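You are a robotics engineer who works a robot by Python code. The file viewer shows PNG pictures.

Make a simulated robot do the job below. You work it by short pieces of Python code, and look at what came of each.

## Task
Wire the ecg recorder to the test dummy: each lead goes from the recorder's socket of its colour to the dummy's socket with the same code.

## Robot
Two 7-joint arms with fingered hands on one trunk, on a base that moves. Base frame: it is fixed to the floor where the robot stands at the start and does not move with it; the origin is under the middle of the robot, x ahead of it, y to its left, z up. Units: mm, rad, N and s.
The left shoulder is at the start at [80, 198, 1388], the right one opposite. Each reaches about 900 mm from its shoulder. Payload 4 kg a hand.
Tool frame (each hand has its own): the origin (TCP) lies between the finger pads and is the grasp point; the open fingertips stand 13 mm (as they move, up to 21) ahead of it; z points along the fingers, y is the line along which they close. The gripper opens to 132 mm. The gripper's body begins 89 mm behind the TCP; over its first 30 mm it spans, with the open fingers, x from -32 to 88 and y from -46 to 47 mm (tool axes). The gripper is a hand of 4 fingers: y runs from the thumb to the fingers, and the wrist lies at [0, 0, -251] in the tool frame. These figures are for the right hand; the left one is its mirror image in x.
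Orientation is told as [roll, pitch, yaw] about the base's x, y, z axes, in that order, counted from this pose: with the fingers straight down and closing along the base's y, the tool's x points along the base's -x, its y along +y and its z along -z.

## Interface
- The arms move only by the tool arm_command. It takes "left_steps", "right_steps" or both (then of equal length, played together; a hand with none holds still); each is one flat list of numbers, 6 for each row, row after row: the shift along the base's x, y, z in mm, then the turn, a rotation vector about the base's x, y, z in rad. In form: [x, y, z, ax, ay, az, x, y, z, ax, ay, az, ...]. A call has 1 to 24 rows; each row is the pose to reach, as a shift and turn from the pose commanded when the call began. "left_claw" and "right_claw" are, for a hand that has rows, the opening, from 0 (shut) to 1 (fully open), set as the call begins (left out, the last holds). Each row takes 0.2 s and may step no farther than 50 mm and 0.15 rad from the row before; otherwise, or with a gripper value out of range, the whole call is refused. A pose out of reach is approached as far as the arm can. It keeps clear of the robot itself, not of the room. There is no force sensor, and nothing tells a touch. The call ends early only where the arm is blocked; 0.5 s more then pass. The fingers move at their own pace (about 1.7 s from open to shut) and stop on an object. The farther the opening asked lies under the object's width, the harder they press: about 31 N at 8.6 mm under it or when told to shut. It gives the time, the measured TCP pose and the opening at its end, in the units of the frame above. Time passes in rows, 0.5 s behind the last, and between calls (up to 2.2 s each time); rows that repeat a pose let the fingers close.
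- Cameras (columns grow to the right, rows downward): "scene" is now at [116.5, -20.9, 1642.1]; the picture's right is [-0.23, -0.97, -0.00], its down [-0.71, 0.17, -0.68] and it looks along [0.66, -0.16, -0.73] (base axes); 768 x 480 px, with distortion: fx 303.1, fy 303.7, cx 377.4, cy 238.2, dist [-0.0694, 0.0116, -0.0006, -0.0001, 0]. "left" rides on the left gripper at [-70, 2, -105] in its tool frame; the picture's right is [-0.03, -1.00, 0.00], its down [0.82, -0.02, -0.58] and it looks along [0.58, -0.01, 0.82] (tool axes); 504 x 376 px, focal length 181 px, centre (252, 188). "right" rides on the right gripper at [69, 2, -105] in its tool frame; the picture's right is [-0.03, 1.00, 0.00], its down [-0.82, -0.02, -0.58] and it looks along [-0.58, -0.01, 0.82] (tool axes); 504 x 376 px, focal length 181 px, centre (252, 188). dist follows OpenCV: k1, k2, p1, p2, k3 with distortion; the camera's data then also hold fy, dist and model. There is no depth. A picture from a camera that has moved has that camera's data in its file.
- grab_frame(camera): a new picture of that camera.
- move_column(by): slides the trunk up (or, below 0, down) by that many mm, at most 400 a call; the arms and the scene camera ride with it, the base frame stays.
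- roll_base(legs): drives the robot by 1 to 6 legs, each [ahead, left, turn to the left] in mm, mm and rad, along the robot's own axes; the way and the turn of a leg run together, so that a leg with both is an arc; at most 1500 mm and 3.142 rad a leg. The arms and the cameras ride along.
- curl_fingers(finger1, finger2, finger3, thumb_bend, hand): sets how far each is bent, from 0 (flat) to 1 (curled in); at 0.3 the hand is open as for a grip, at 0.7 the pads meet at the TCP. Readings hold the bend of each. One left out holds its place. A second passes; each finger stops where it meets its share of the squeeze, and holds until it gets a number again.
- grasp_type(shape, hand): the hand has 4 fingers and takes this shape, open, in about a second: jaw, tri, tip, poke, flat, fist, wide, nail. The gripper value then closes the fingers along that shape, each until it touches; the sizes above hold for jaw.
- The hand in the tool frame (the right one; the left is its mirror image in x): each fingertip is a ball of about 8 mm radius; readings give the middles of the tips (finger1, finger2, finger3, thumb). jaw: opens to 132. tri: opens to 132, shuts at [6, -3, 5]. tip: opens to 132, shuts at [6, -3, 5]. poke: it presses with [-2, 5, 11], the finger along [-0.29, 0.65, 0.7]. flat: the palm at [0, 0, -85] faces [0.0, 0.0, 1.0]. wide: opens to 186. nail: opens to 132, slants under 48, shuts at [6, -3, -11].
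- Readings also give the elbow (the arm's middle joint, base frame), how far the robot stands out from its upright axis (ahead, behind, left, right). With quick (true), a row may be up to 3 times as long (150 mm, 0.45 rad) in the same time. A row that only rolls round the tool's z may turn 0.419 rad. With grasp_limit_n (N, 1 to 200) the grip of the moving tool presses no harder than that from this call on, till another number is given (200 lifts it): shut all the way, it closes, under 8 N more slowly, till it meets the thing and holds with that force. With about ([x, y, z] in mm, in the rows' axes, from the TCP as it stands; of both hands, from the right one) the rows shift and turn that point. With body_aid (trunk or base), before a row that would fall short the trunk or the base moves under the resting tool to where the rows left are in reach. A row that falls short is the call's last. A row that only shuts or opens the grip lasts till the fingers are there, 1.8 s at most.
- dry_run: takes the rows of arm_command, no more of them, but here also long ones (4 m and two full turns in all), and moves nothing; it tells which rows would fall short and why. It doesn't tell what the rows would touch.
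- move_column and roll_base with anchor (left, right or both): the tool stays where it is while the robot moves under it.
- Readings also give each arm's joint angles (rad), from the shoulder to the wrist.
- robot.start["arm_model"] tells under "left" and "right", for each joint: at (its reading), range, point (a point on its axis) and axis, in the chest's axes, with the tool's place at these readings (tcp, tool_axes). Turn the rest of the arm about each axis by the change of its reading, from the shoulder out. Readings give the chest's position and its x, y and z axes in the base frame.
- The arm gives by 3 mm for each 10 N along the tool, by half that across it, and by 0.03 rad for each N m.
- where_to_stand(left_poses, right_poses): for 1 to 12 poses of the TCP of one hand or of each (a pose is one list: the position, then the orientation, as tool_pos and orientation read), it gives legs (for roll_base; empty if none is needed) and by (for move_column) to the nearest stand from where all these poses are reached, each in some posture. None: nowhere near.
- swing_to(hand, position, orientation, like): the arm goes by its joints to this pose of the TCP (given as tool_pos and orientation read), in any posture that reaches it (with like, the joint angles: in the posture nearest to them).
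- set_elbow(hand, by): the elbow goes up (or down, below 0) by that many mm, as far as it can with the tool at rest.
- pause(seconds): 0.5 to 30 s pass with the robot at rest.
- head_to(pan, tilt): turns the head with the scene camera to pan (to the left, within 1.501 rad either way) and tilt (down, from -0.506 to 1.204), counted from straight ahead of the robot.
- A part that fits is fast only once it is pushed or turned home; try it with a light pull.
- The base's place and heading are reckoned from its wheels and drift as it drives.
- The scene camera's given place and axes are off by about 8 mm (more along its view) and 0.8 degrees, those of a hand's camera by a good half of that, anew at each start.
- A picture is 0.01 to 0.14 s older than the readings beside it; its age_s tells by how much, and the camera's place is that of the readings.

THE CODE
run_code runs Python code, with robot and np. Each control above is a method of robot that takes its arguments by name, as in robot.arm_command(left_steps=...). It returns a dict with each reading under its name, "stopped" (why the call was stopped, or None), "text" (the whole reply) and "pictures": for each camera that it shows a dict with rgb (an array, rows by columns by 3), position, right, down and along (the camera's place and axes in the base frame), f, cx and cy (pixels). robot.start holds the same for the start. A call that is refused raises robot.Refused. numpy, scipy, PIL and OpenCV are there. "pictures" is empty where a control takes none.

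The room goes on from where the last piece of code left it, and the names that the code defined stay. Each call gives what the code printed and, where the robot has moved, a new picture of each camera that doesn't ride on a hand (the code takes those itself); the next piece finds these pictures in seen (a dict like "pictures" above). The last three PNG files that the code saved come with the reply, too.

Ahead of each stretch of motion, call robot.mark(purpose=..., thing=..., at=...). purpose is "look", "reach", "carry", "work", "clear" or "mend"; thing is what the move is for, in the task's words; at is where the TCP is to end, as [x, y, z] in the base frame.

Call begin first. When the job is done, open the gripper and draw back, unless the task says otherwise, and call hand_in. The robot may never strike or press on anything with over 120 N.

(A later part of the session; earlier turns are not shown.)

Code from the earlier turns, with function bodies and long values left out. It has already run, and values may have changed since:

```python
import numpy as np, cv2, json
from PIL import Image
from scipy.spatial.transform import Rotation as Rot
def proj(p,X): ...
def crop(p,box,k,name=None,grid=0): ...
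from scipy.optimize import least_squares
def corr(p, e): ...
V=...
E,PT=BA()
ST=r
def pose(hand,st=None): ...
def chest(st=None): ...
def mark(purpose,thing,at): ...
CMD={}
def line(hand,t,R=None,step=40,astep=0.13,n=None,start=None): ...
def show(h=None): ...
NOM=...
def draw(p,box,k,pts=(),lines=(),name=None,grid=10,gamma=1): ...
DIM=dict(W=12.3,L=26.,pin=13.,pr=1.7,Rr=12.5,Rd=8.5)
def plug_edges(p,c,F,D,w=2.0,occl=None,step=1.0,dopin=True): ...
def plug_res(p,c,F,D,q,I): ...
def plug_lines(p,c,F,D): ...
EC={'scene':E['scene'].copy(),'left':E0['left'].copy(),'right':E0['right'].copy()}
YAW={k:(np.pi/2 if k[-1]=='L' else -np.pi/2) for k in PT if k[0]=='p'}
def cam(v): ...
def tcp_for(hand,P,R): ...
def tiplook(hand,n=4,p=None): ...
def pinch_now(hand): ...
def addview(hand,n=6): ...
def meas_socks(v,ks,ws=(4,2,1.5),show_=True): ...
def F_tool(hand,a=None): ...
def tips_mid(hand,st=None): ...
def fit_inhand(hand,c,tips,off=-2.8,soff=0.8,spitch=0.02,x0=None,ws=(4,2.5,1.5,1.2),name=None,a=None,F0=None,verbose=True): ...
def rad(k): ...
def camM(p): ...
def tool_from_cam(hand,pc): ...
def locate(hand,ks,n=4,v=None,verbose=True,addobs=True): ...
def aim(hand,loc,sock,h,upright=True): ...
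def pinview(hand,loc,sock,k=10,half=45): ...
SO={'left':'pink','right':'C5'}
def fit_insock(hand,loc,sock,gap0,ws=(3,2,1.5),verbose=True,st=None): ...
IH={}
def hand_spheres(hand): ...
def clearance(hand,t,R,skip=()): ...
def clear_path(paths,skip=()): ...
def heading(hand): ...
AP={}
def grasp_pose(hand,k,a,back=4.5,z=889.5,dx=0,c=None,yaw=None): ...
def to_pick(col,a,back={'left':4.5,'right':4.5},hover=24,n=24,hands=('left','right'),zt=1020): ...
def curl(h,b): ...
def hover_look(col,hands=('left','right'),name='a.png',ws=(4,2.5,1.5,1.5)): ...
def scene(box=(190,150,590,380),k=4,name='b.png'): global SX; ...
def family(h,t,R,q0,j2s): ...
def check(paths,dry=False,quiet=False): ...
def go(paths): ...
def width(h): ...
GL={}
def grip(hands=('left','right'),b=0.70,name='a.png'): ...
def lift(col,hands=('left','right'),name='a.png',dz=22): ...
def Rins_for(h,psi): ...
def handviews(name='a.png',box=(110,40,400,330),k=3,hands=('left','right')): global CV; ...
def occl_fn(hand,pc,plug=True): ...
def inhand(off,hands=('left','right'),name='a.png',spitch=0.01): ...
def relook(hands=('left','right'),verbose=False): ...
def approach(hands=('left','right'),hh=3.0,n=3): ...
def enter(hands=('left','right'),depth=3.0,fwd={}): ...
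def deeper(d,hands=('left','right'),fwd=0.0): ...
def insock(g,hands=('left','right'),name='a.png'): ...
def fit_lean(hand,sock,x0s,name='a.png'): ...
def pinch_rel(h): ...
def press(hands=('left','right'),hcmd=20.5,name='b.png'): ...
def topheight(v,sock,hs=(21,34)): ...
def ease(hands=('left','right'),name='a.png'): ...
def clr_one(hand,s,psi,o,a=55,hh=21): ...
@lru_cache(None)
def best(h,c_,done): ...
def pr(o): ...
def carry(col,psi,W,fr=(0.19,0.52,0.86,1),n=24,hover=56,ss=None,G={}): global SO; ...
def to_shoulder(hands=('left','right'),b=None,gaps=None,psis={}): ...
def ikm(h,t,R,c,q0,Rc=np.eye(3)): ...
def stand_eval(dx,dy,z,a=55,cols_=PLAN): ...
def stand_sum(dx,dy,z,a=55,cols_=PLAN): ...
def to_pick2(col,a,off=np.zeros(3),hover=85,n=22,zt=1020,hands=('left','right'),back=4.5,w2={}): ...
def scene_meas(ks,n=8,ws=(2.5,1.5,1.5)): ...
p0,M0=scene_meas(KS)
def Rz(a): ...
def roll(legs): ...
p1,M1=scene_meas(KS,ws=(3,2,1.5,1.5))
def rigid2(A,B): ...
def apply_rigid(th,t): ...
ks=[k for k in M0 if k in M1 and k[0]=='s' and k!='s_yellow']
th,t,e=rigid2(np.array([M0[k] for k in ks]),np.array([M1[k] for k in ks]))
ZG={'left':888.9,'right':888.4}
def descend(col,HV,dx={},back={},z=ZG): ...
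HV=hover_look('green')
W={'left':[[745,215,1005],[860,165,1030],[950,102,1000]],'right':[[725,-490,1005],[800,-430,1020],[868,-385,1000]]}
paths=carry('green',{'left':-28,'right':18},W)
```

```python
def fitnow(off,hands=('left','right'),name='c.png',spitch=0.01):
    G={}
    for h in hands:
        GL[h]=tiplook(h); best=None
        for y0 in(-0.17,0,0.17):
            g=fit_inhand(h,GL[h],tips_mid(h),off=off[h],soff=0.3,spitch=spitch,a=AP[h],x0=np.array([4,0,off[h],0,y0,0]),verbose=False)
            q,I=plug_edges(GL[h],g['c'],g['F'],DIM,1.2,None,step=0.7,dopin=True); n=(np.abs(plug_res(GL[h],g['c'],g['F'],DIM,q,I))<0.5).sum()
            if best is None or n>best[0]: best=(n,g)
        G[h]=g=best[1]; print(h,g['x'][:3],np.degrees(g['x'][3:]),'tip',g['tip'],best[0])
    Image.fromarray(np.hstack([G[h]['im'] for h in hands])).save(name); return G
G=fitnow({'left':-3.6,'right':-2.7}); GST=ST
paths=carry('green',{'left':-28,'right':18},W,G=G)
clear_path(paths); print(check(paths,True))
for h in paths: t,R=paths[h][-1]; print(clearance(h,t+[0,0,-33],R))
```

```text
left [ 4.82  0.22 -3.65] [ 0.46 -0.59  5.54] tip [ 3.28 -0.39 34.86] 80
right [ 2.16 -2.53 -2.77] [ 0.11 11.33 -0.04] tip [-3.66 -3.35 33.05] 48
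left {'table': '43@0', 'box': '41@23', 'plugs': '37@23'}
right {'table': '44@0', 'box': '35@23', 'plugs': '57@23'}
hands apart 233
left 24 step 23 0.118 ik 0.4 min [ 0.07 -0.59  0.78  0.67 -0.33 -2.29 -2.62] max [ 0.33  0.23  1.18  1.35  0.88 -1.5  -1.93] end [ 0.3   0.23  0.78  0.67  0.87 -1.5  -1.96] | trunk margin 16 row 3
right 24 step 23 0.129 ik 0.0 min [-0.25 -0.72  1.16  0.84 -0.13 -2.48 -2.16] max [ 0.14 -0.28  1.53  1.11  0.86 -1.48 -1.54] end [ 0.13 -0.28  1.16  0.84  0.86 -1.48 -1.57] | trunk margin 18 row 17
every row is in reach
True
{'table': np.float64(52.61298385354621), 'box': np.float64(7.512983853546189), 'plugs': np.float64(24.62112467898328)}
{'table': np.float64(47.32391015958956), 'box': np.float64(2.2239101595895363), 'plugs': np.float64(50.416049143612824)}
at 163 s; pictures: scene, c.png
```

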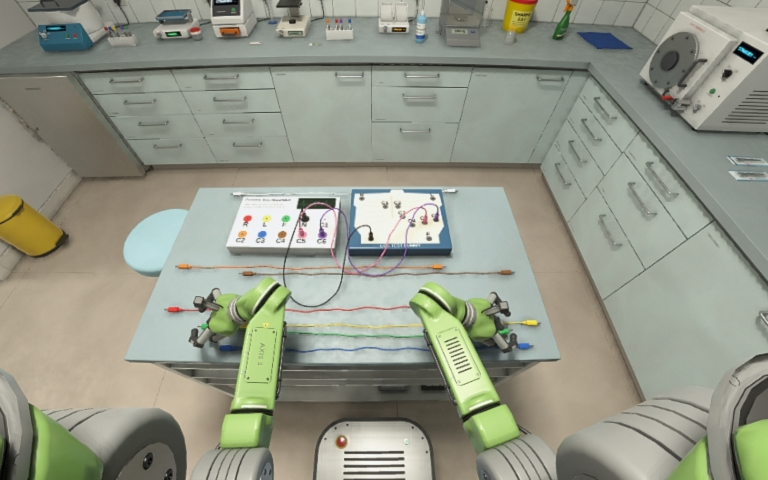

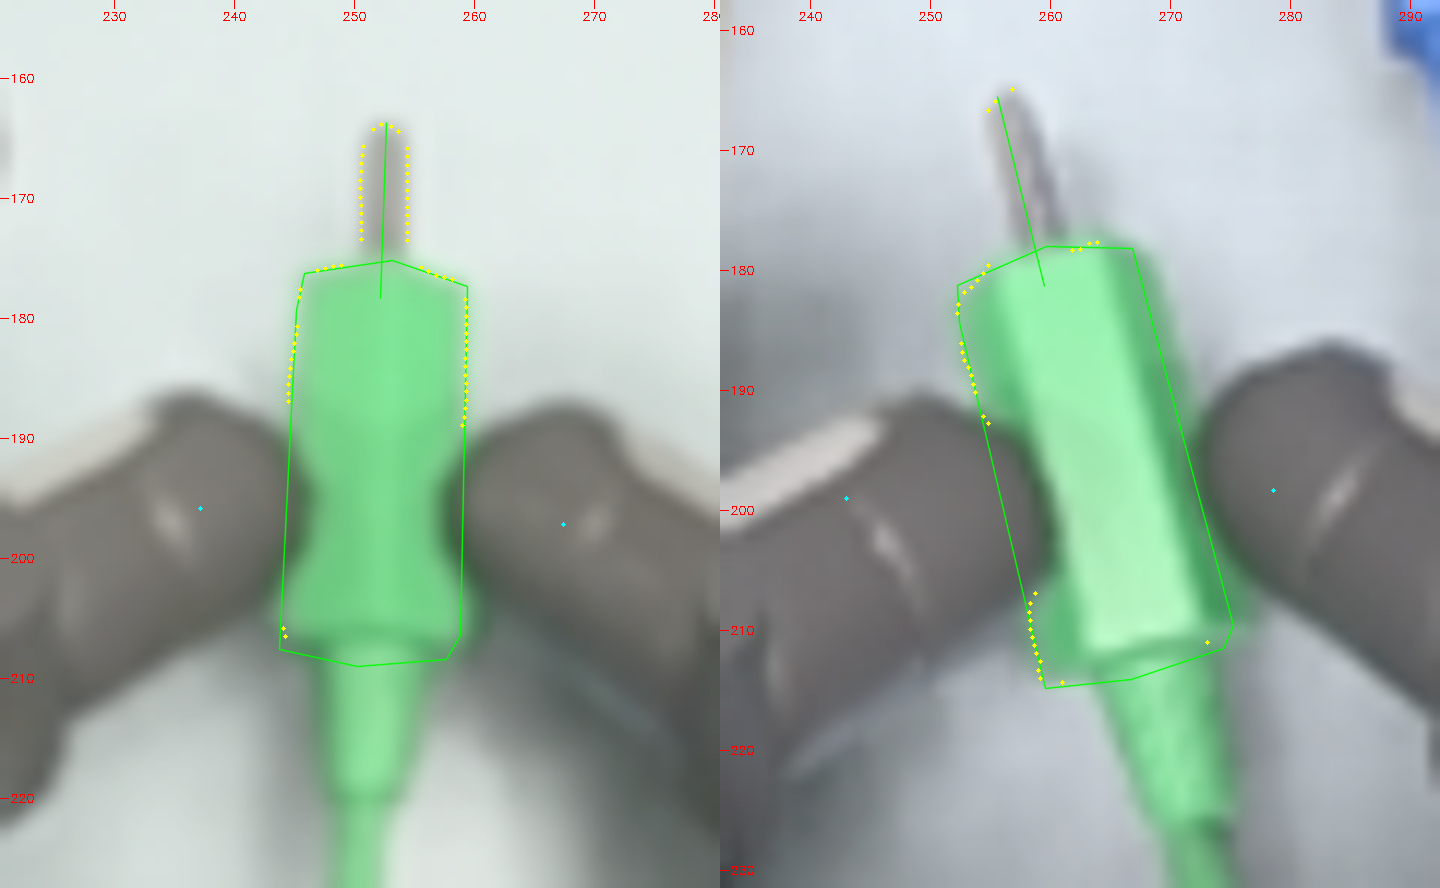

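```python
r=robot.grab_frame(camera='right'); print(list(r.keys())); print(r['text'][:300])
G=fitnow({'left':-3.6,'right':-2.7})
crop(GL['right'],(170,120,350,300),7,'a.png',10)
```

```text
['stopped', 'text', 'taken', 'pictures']
taken
left [ 4.83  0.21 -3.65] [ 0.46 -0.56  5.47] tip [ 3.28 -0.39 34.86] 79
right [ 2.94 -0.31 -2.73] [  0.03   1.54 -26.13] tip [-2.91  0.52 33.57] 43
at 163 s; pictures: c.png, a.png
```

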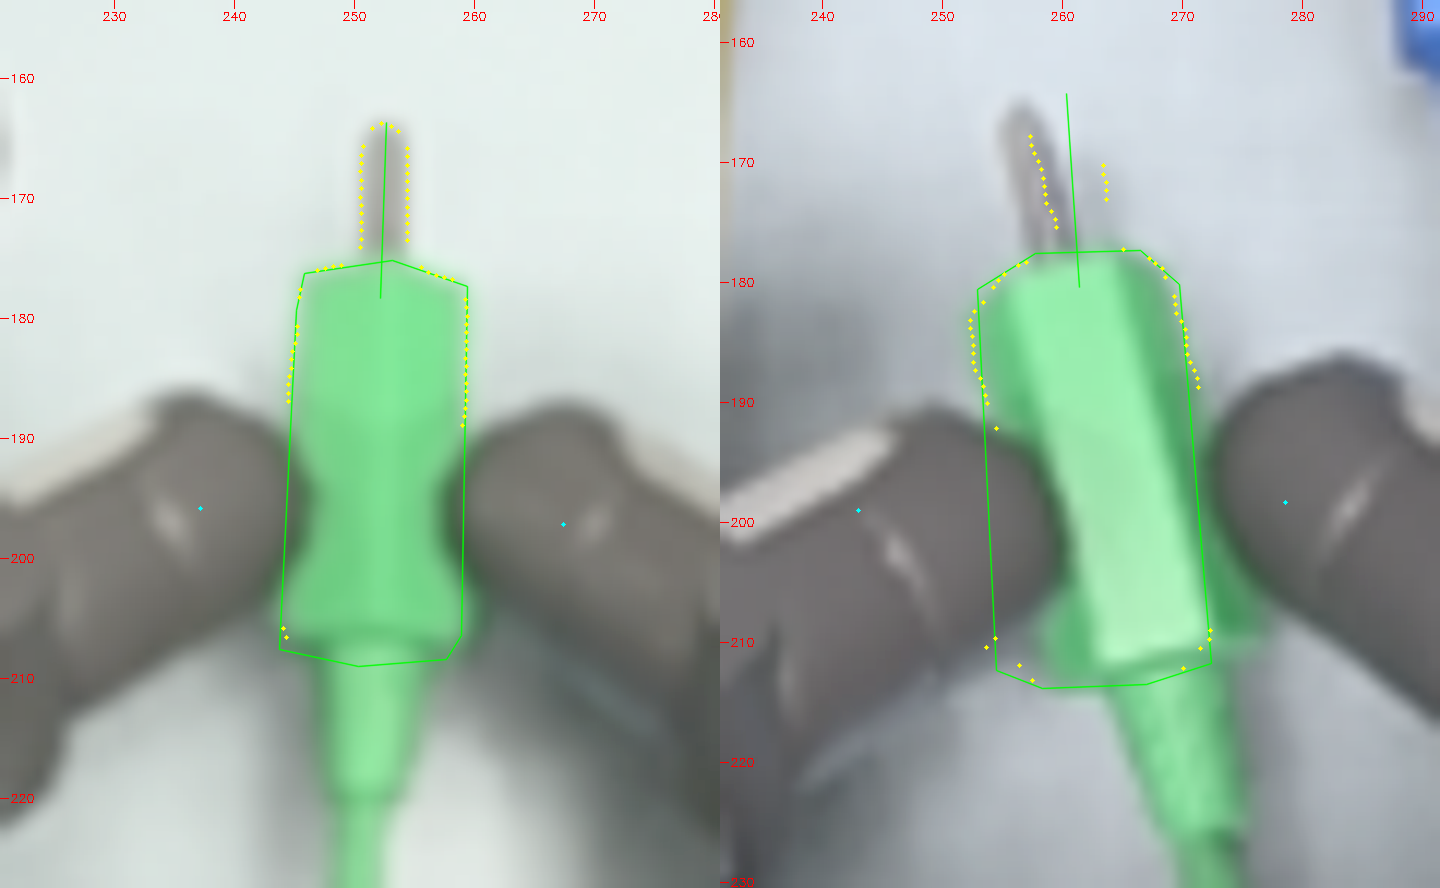

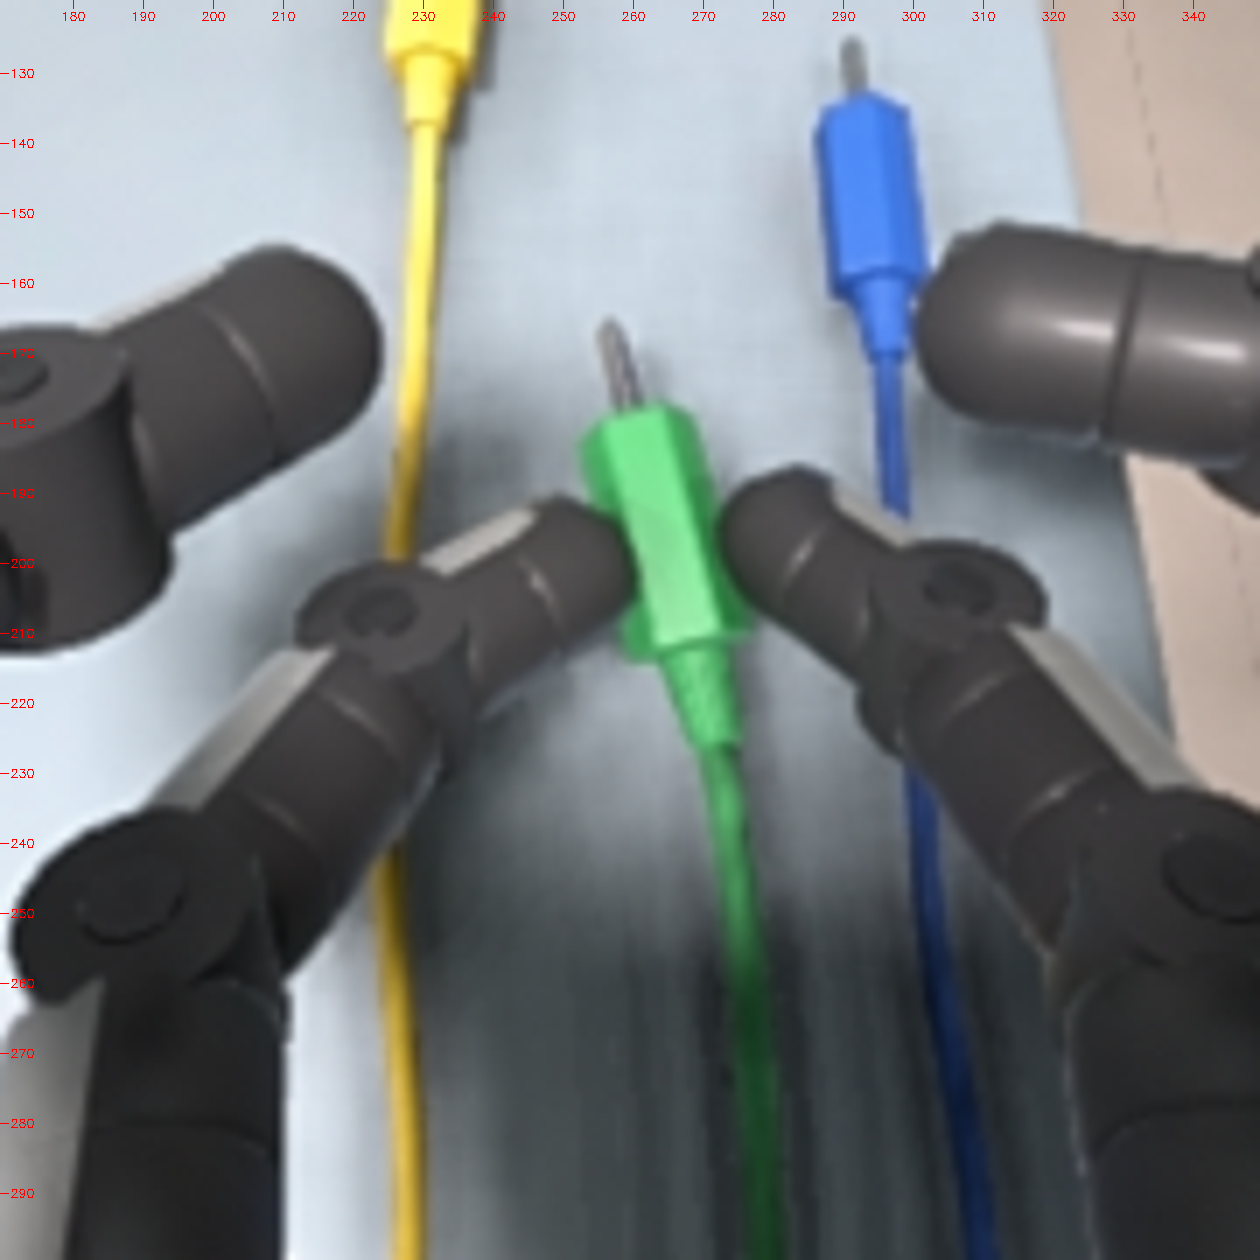

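```python
def fit_inhand(hand,c,tips,off=-2.8,soff=0.8,spitch=0.02,x0=None,ws=(4,2.5,1.5,1.2),name=None,a=None,F0=None,verbose=True):
    F0=F_tool(hand,a) if F0 is None else F0; m=tips.mean(0)
    def mk(x):
        F=F0@Rot.from_rotvec([0,x[3],x[4]]).as_matrix(); return m+F@x[:3],F@Rot.from_rotvec([x[5],0,0]).as_matrix()
    tu=proj(c,tips); tr=8*c['f']/((m-c['position'])@c['along'])
    occl=lambda P:(np.linalg.norm(P[:,None]-tu[None],axis=2).min(1)<tr+1.5)
    x=np.array([3.5,0,off,0,0,0.]) if x0 is None else x0.copy(); r0=x[5]
    for w in ws:
        cc,F=mk(x); q,I=plug_edges(c,cc,F,DIM,w,occl,step=0.7,dopin=w<3)
        def f(y):
            cc,F=mk(y); return np.r_[plug_res(c,cc,F,DIM,q,I)/0.5,(y[2]-off)/soff,y[3]/spitch,(y[5]-r0)/0.1,y[1]/3,y[4]/0.3]
        s=least_squares(f,x,loss='soft_l1',x_scale=[1,1,1,.05,.05,.05]); x=s.x
    cc,F=mk(x); tip=cc+F[:,0]*(DIM['L']/2+DIM['pin'])
    if verbose: print(hand,'along,side,off',x[:3],'pitch,yaw,roll deg',np.degrees(x[3:]),'tip',tip,'res %.2f'%(np.median(np.abs(s.fun))*.5),len(q))
    uv=proj(c,cc)[0].astype(int); im=draw(c,(uv[0]-30,uv[1]-38,uv[0]+30,uv[1]+36),12,[(q,(255,255,0)),(tu,(0,255,255))],plug_lines(c,cc,F,DIM),gamma=0.7)
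    return dict(c=cc,F=F,tip=tip,x=x,im=im,score=float(np.exp(-(s.fun[:len(q)])**2).sum()))
def fitnow(off,hands=('left','right'),name='c.png',spitch=0.01,views=None,starts=None):
    G={}
    for h in hands:
        c=tiplook(h,p=V[views[h]][2]) if views else tiplook(h); best=None
        for al,sd,y0,r0 in (starts or {}).get(h,[(3.5,s_,y_,r_) for s_,y_ in((0,0),(0,.2),(0,-.2),(-2.5,.2),(2.5,-.2)) for r_ in(0,0.5)]):
            try: g=fit_inhand(h,c,tips_mid(h),off=off[h],soff=0.2,spitch=spitch,a=AP[h],x0=np.array([al,sd,off[h],0,y0,r0]),verbose=False)
            except Exception as e: continue
            if best is None or g['score']>best['score']: best=g
        G[h]=g=best; print(h,g['x'][:3],np.degrees(g['x'][3:]),'tip',g['tip'],'px',proj(c,g['tip'])[0],'score %.0f'%g['score'])
    Image.fromarray(np.hstack([G[h]['im'] for h in hands])).save(name); return G
G=fitnow({'left':-3.6,'right':-3.0})
paths=carry('green',{'left':-28,'right':12},W,G=G)
clear_path(paths); print(check(paths))
```

```text
left [ 4.85  0.58 -3.63] [ 0.52 -0.59  6.61] tip [ 3.3 -0.4 34.9] px [252.72 163.71] score 58
right [ 2.33 -3.28 -2.95] [ 0.15 11.59 25.8 ] tip [-3.65 -2.77 33.4 ] px [256.29 165.32] score 64
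left {'table': '43@0', 'box': '41@23', 'plugs': '37@23'}
right {'table': '44@0', 'box': '35@23', 'plugs': '58@23'}
hands apart 233
left 24 step 23 0.118 ik 0.4 min [ 0.07 -0.59  0.78  0.67 -0.33 -2.29 -2.62] max [ 0.33  0.23  1.18  1.35  0.88 -1.5  -1.93] end [ 0.3   0.23  0.78  0.67  0.87 -1.5  -1.96] | trunk margin 16 row 3
right 24 step 23 0.133 ik 0.4 min [-0.25 -0.72  1.17  0.89 -0.13 -2.48 -2.16] max [ 0.11 -0.33  1.53  1.11  0.79 -1.43 -1.44] end [ 0.1  -0.33  1.17  0.89  0.77 -1.43 -1.45] | trunk margin 17 row 17
True
at 163 s; pictures: c.png
```

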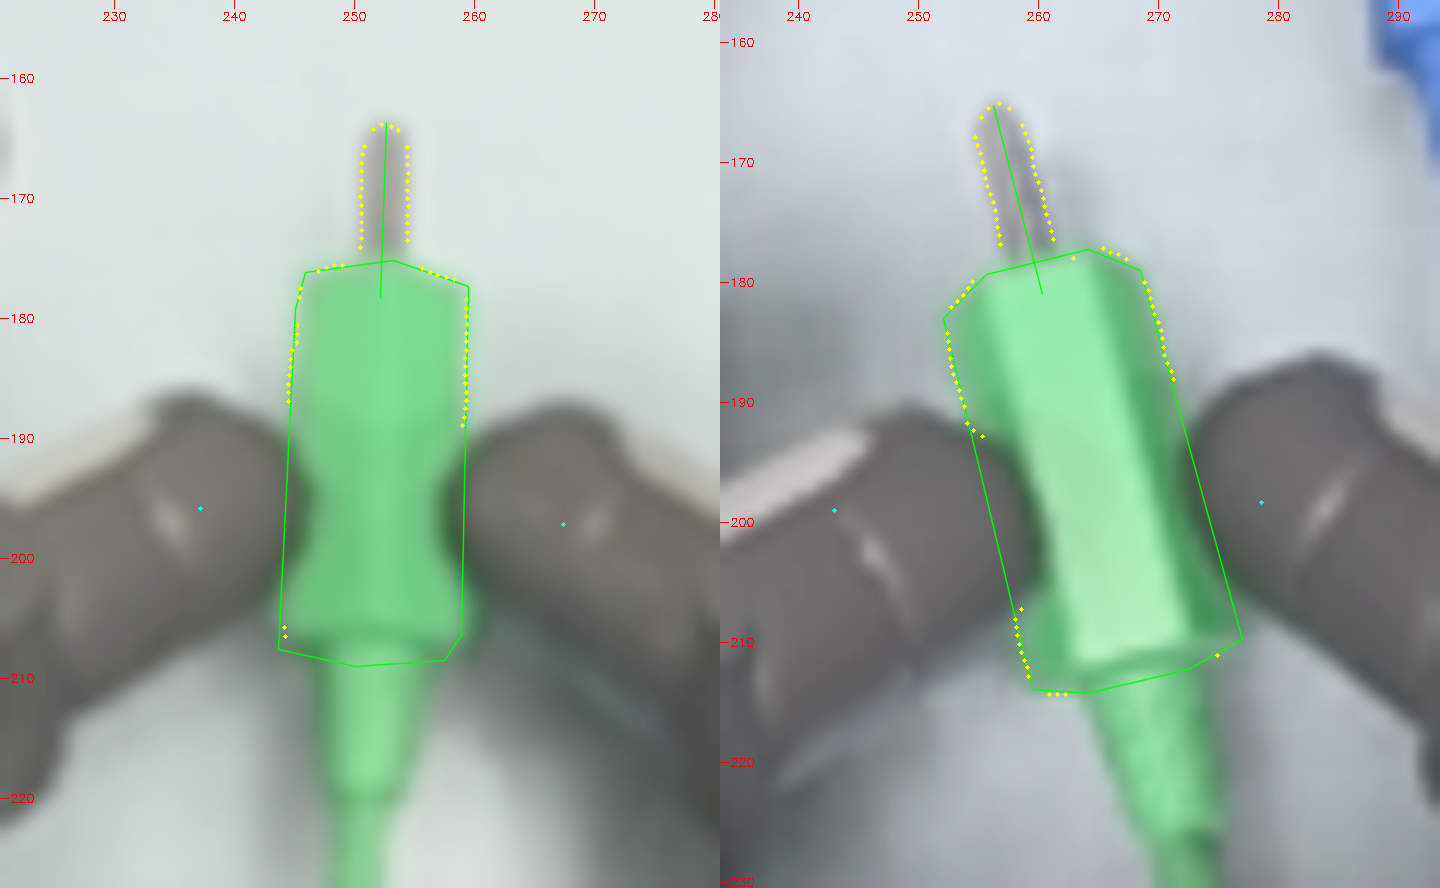

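```python
mark('carry','green lead',paths['left'][-1][0]); go(paths)
handviews(); scene((190,130,480,340),6)
show()
```

```text
left t [1004.7    77.01  977.7 ] err [-0.89 -1.28  2.37] [3.87 1.06 2.95] q [0.298, 0.199, 0.829, 0.668, 0.874, -1.511, -1.946] 
   w 40.4 [0.62, 0.67, 0.67, 0.44] [[-17.9, 27.1, -11.5], [17.8, 11.4, 7.0], [18.3, -12.7, 7.0], [-17.4, -28.2, -11.1]]
right t [ 925.33 -364.81  974.9 ] err [ 0.41  2.05 -0.49] [-4.27  3.87 -0.91] q [0.089, -0.33, 1.15, 0.935, 0.771, -1.454, -1.424] 
   w 41.6 [0.62, 0.63, 0.7, 0.44] [[18.5, 27.8, -10.1], [-17.5, 16.5, 8.9], [-18.2, -7.3, 5.4], [17.7, -29.7, -10.4]]
at 169 s; pictures: scene, a.png, b.png
```

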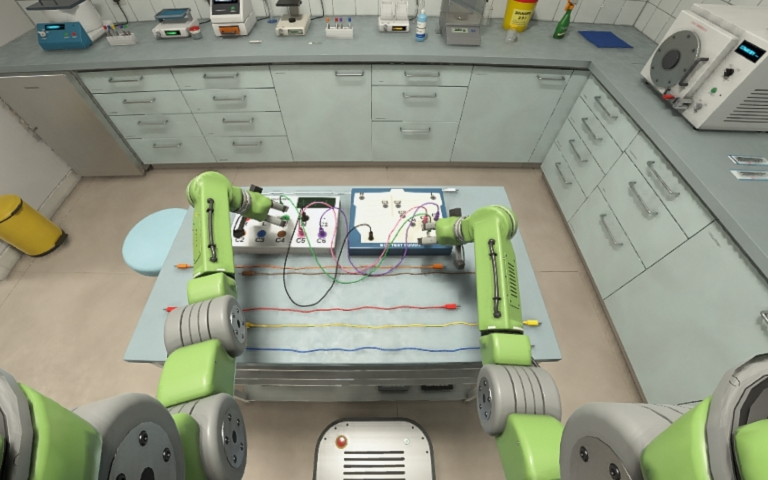

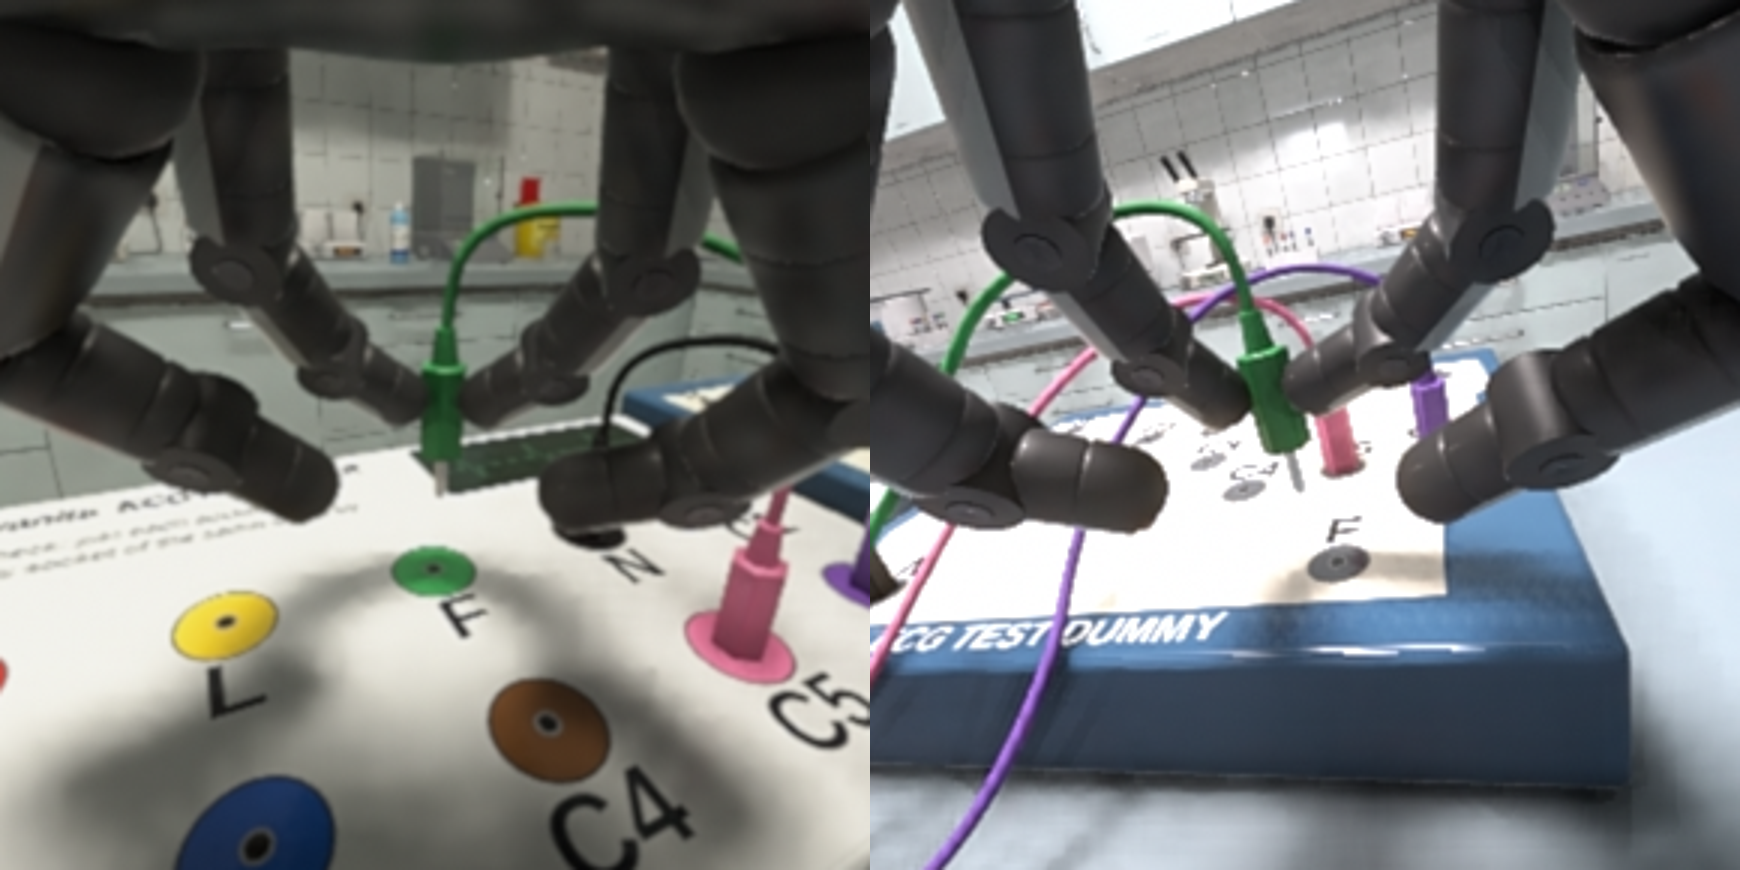

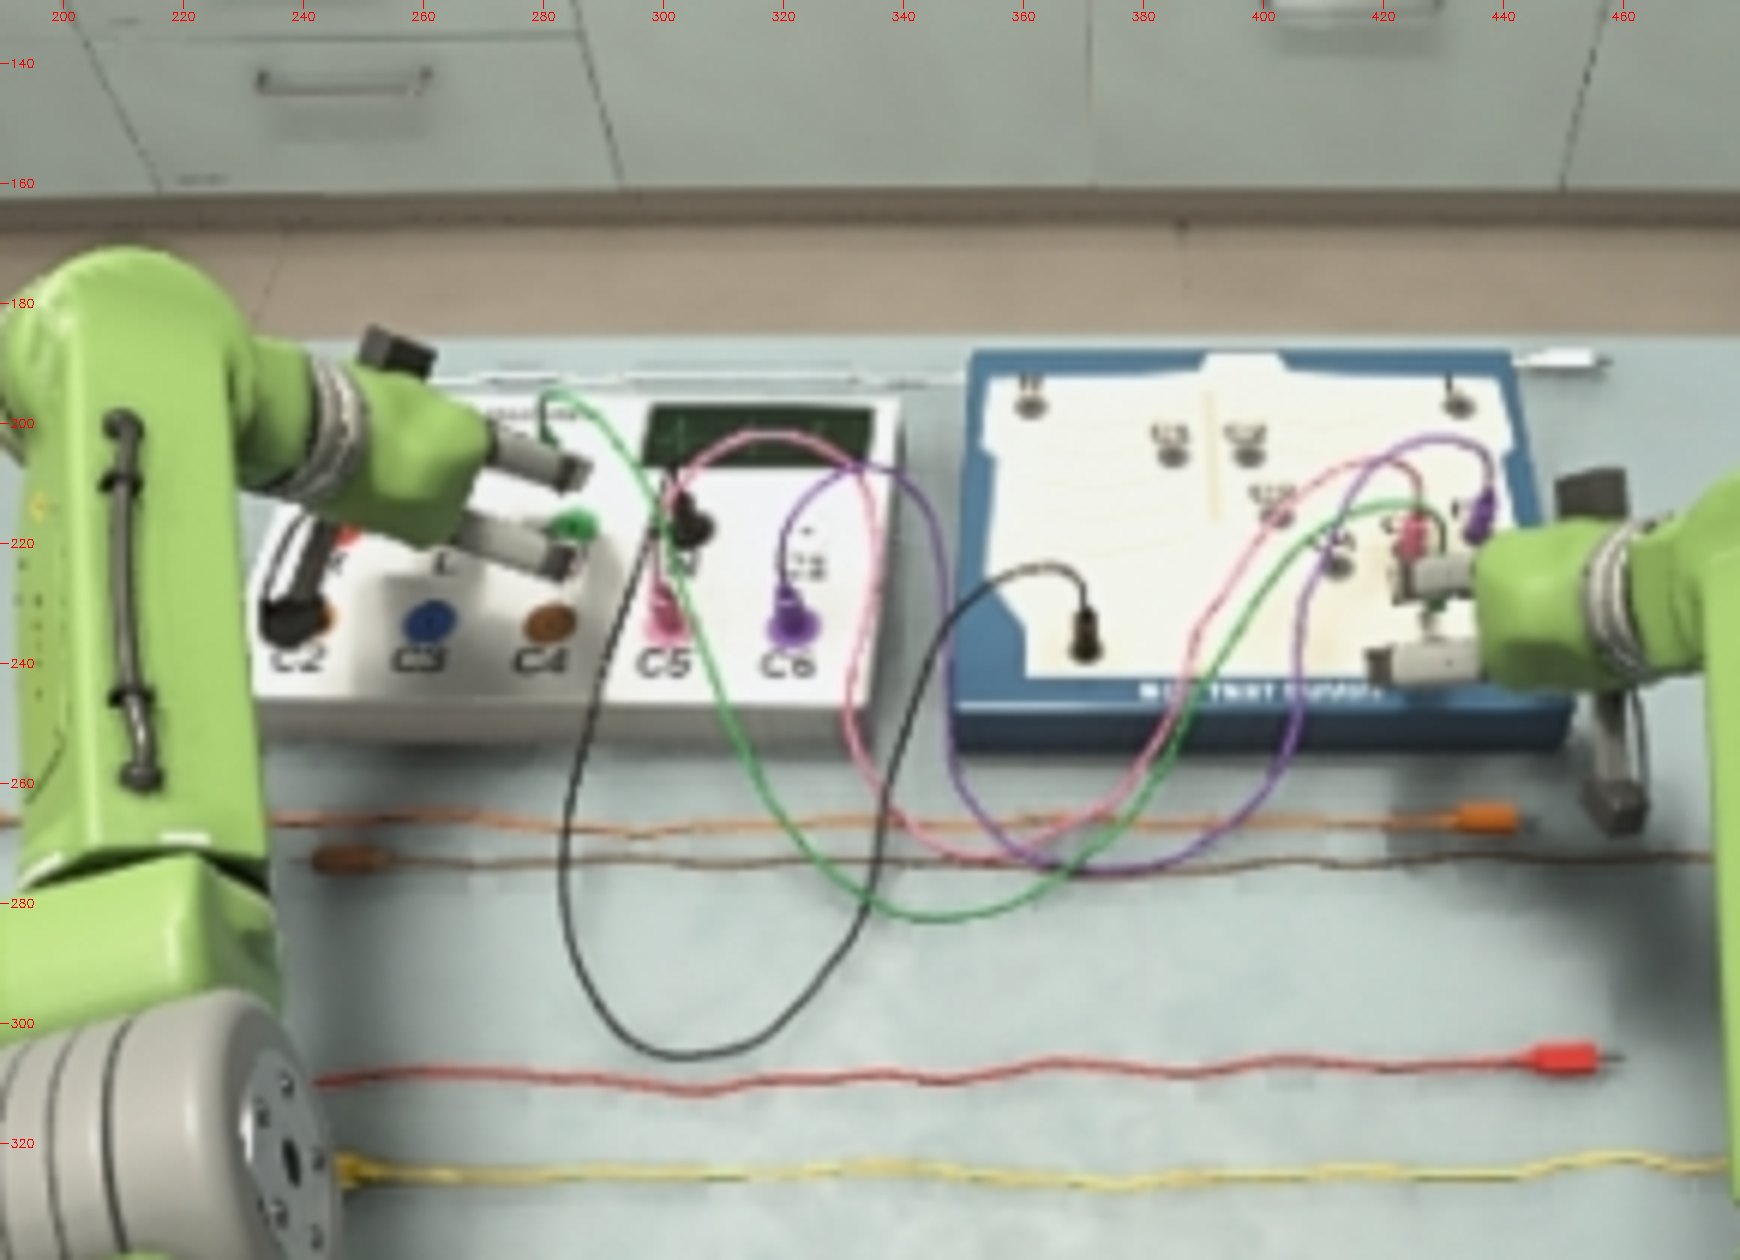

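```python
def st_of(G): return {h:[(g['x'][0],s_,g['x'][4],g['x'][5]) for s_ in (g['x'][1],0)] for h,g in G.items()}
IH.update(fitnow({'left':-3.7,'right':-3.6},views=CV,starts=st_of(G),name='a.png'))
RG={'left':['green','yellow','brown','blue'],'right':['F','C4']}
LO={h:locate(h,RG[h],v=CV[h]) for h in SO}
for h in SO: aim(h,LO[h],SO[h],3.0)
Image.fromarray(np.hstack([pinview(h,LO[h],SO[h]) for h in SO])).save('b.png')
```

```text
left [ 8.59  0.72 -3.7 ] [ 0.03 -0.33  8.68] tip [ 0.97 -0.13 37.88] px [252.51 159.77] score 38
right [ 4.11  0.81 -3.75] [ 0.49 13.06 32.74] tip [-4.15 -3.1  33.7 ] px [255.89 165.71] score 50
L75 dv [ 0.2  -1.12 -0.91] n {'green': 36, 'yellow': 36, 'brown': 36, 'blue': 35} {'green': [-0.0, -0.05], 'yellow': [0.28, 0.11], 'brown': [0.05, 0.4], 'blue': [0.03, 0.54]} t-cmd [-0.6  -1.4   1.89]
R76 dv [-1.2   0.3  -0.15] n {'F': 36, 'C4': 35} {'F': [-0.04, 0.03]} t-cmd [ 0.02  2.41 -0.45]
left green tip: fwd 0.21 left -1.62 up 21.14  tilt fwd -0.5 left -0.1 deg
right F tip: fwd 2.35 left 5.04 up 23.94  tilt fwd -0.5 left -1.7 deg
at 169 s; pictures: a.png, b.png
```

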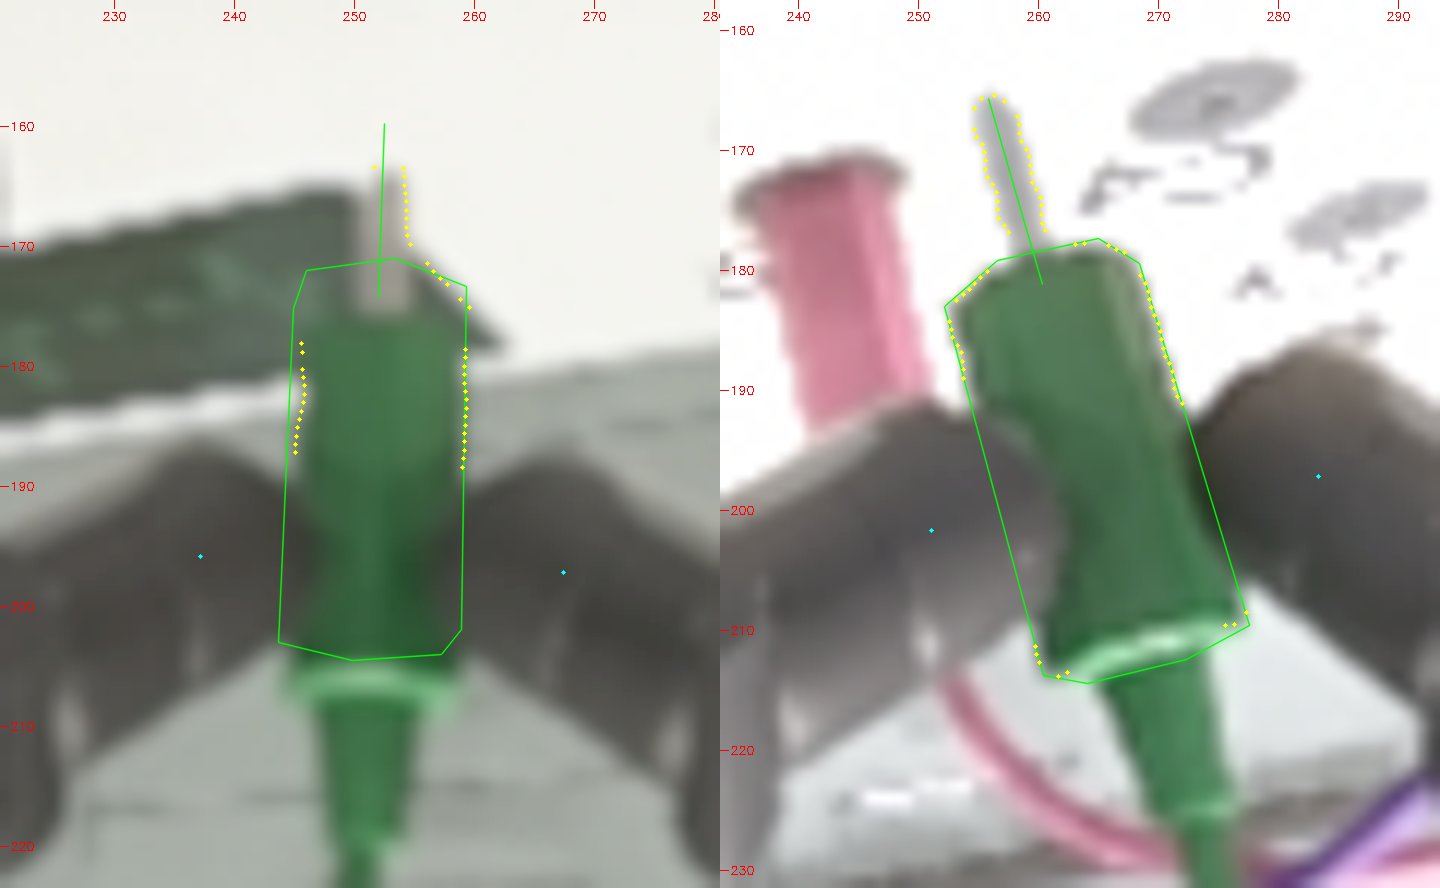

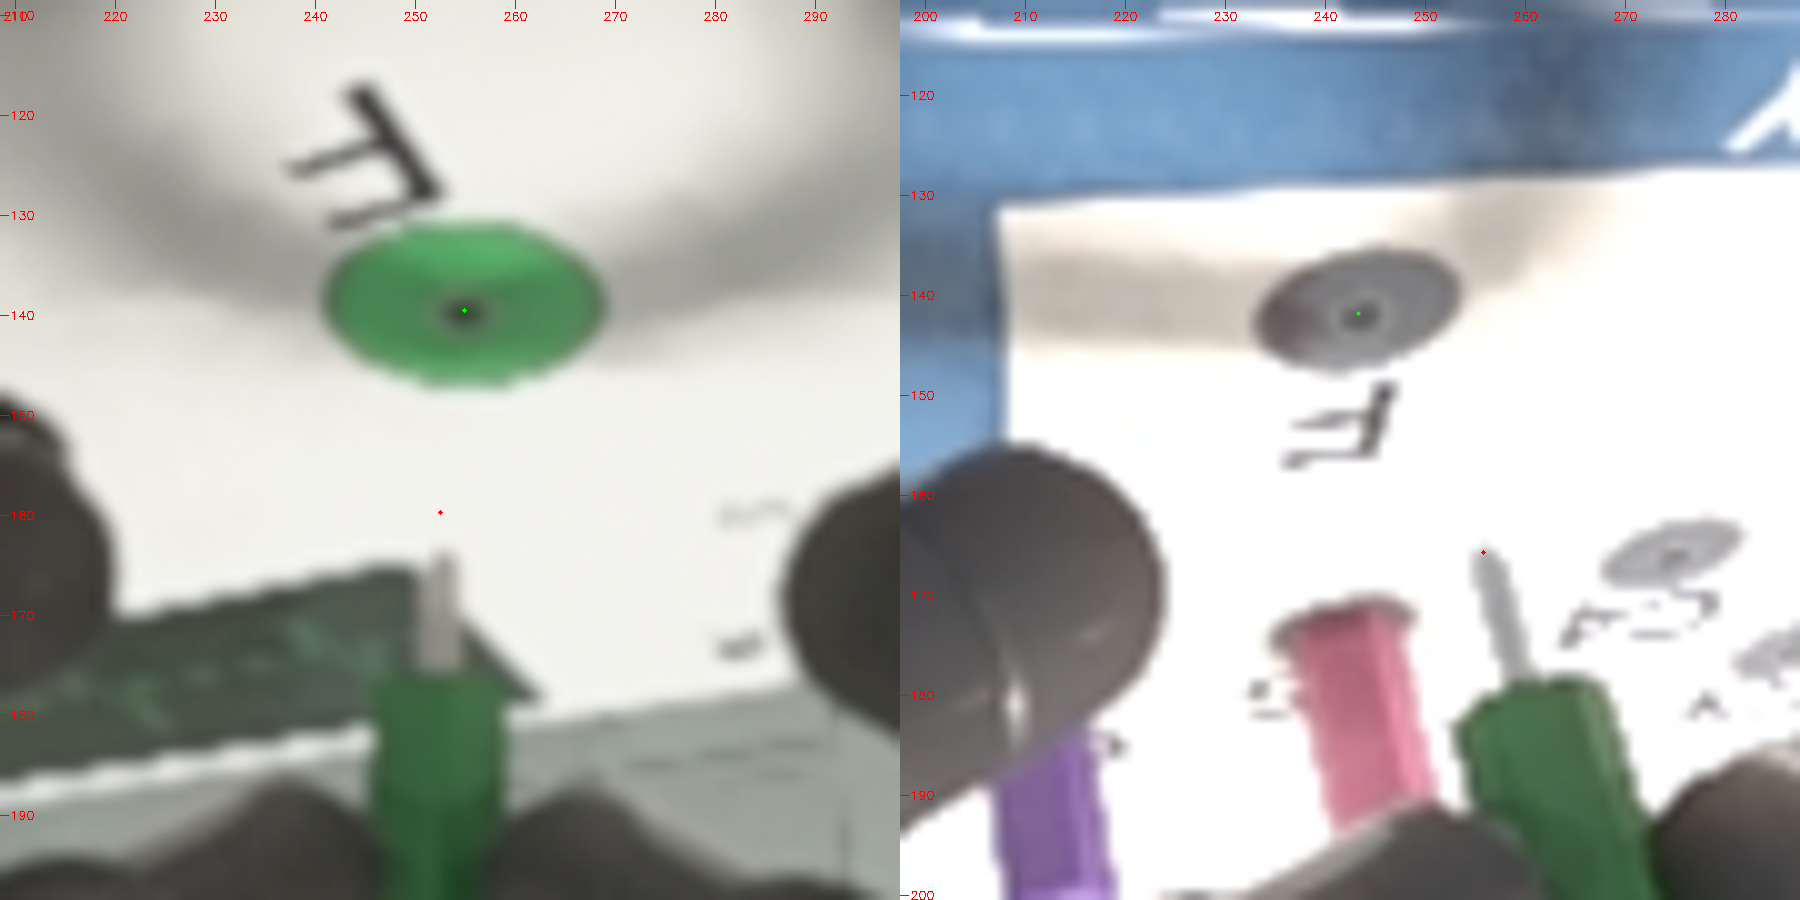

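```python
def deepen(h,g,off):
    o=corr(NOM[h],EC[h])['position']; r=g['tip']-o; r/=np.linalg.norm(r); up=g['F0up'] if 'F0up' in g else F_tool(h,AP[h])[:,2]
    d=(off-g['x'][2])/(r@up); g=dict(g); g['tip']=g['tip']+r*d; g['c']=g['c']+r*d; g['x']=g['x'].copy(); g['x'][2]=off; return g
IH['left']=deepen('left',G['left'],-4.0); IH['right']=deepen('right',IH['right'],-4.0); print(IH['left']['tip'],IH['right']['tip'])
approach()
```

```text
[ 3.49 -0.4  35.27] [-4.29 -3.1  33.95]
left green tip: fwd 0.80 left -1.31 up 24.71  tilt fwd -0.0 left 0.2 deg
right F tip: fwd 2.60 left 5.00 up 23.82  tilt fwd -0.5 left -1.7 deg
L77 dv [ 0.2  -0.21 -1.1 ] n {'green': 33, 'yellow': 35, 'brown': 36, 'blue': 28} {'green': [-0.02, -0.07], 'yellow': [0.28, 0.29], 'brown': [0.09, 0.13], 'blue': [0.05, 0.61]} t-cmd [-0.76 -0.18  2.42]
R78 dv [ 0.66  0.09 -0.42] n {'F': 31, 'C4': 35} {'F': [-0.0, 0.02]} t-cmd [ 0.5   2.18 -1.17]
left green tip: fwd -0.71 left 1.09 up 3.54  tilt fwd 0.0 left 0.2 deg
right F tip: fwd 0.46 left -0.45 up 2.42  tilt fwd 0.4 left 0.0 deg
at 170 s; pictures: scene, a.png
```

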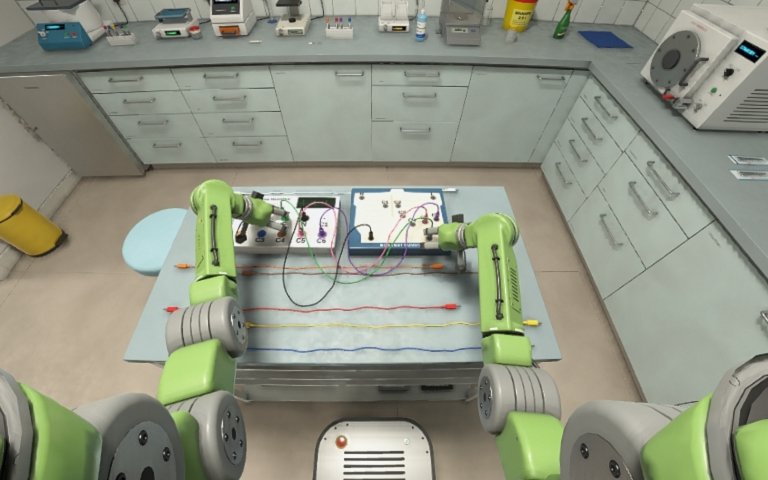

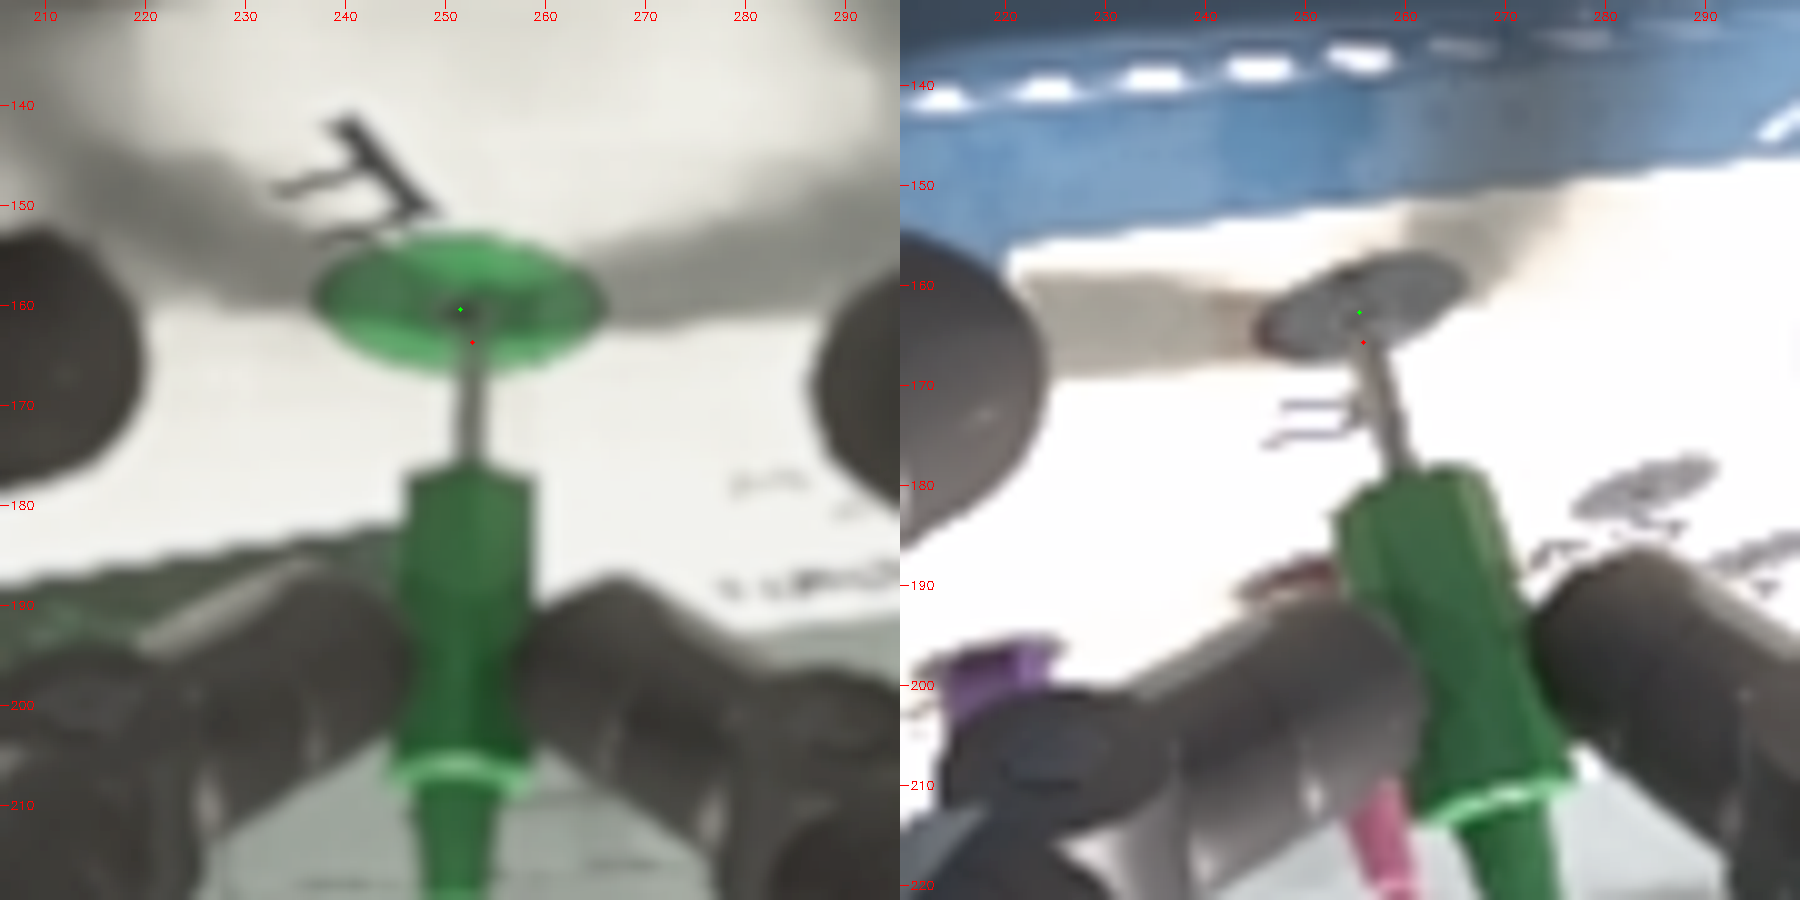

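```python
enter(depth=4.5,fwd={'left':0,'right':0})
```

```text
left green tip: fwd -0.71 left 1.09 up 3.54  tilt fwd 0.0 left 0.2 deg
right F tip: fwd 0.46 left -0.45 up 2.42  tilt fwd 0.4 left 0.0 deg
left green tip: fwd -0.10 left -0.61 up -3.48  tilt fwd 0.1 left 0.2 deg
   lag [-1.18 -0.62  3.39] width 24.1
right F tip: fwd -0.55 left -0.04 up -3.31  tilt fwd 0.4 left -0.0 deg
   lag [0.01 1.88 0.  ] width 24.1
at 172 s; pictures: scene, a.png
```

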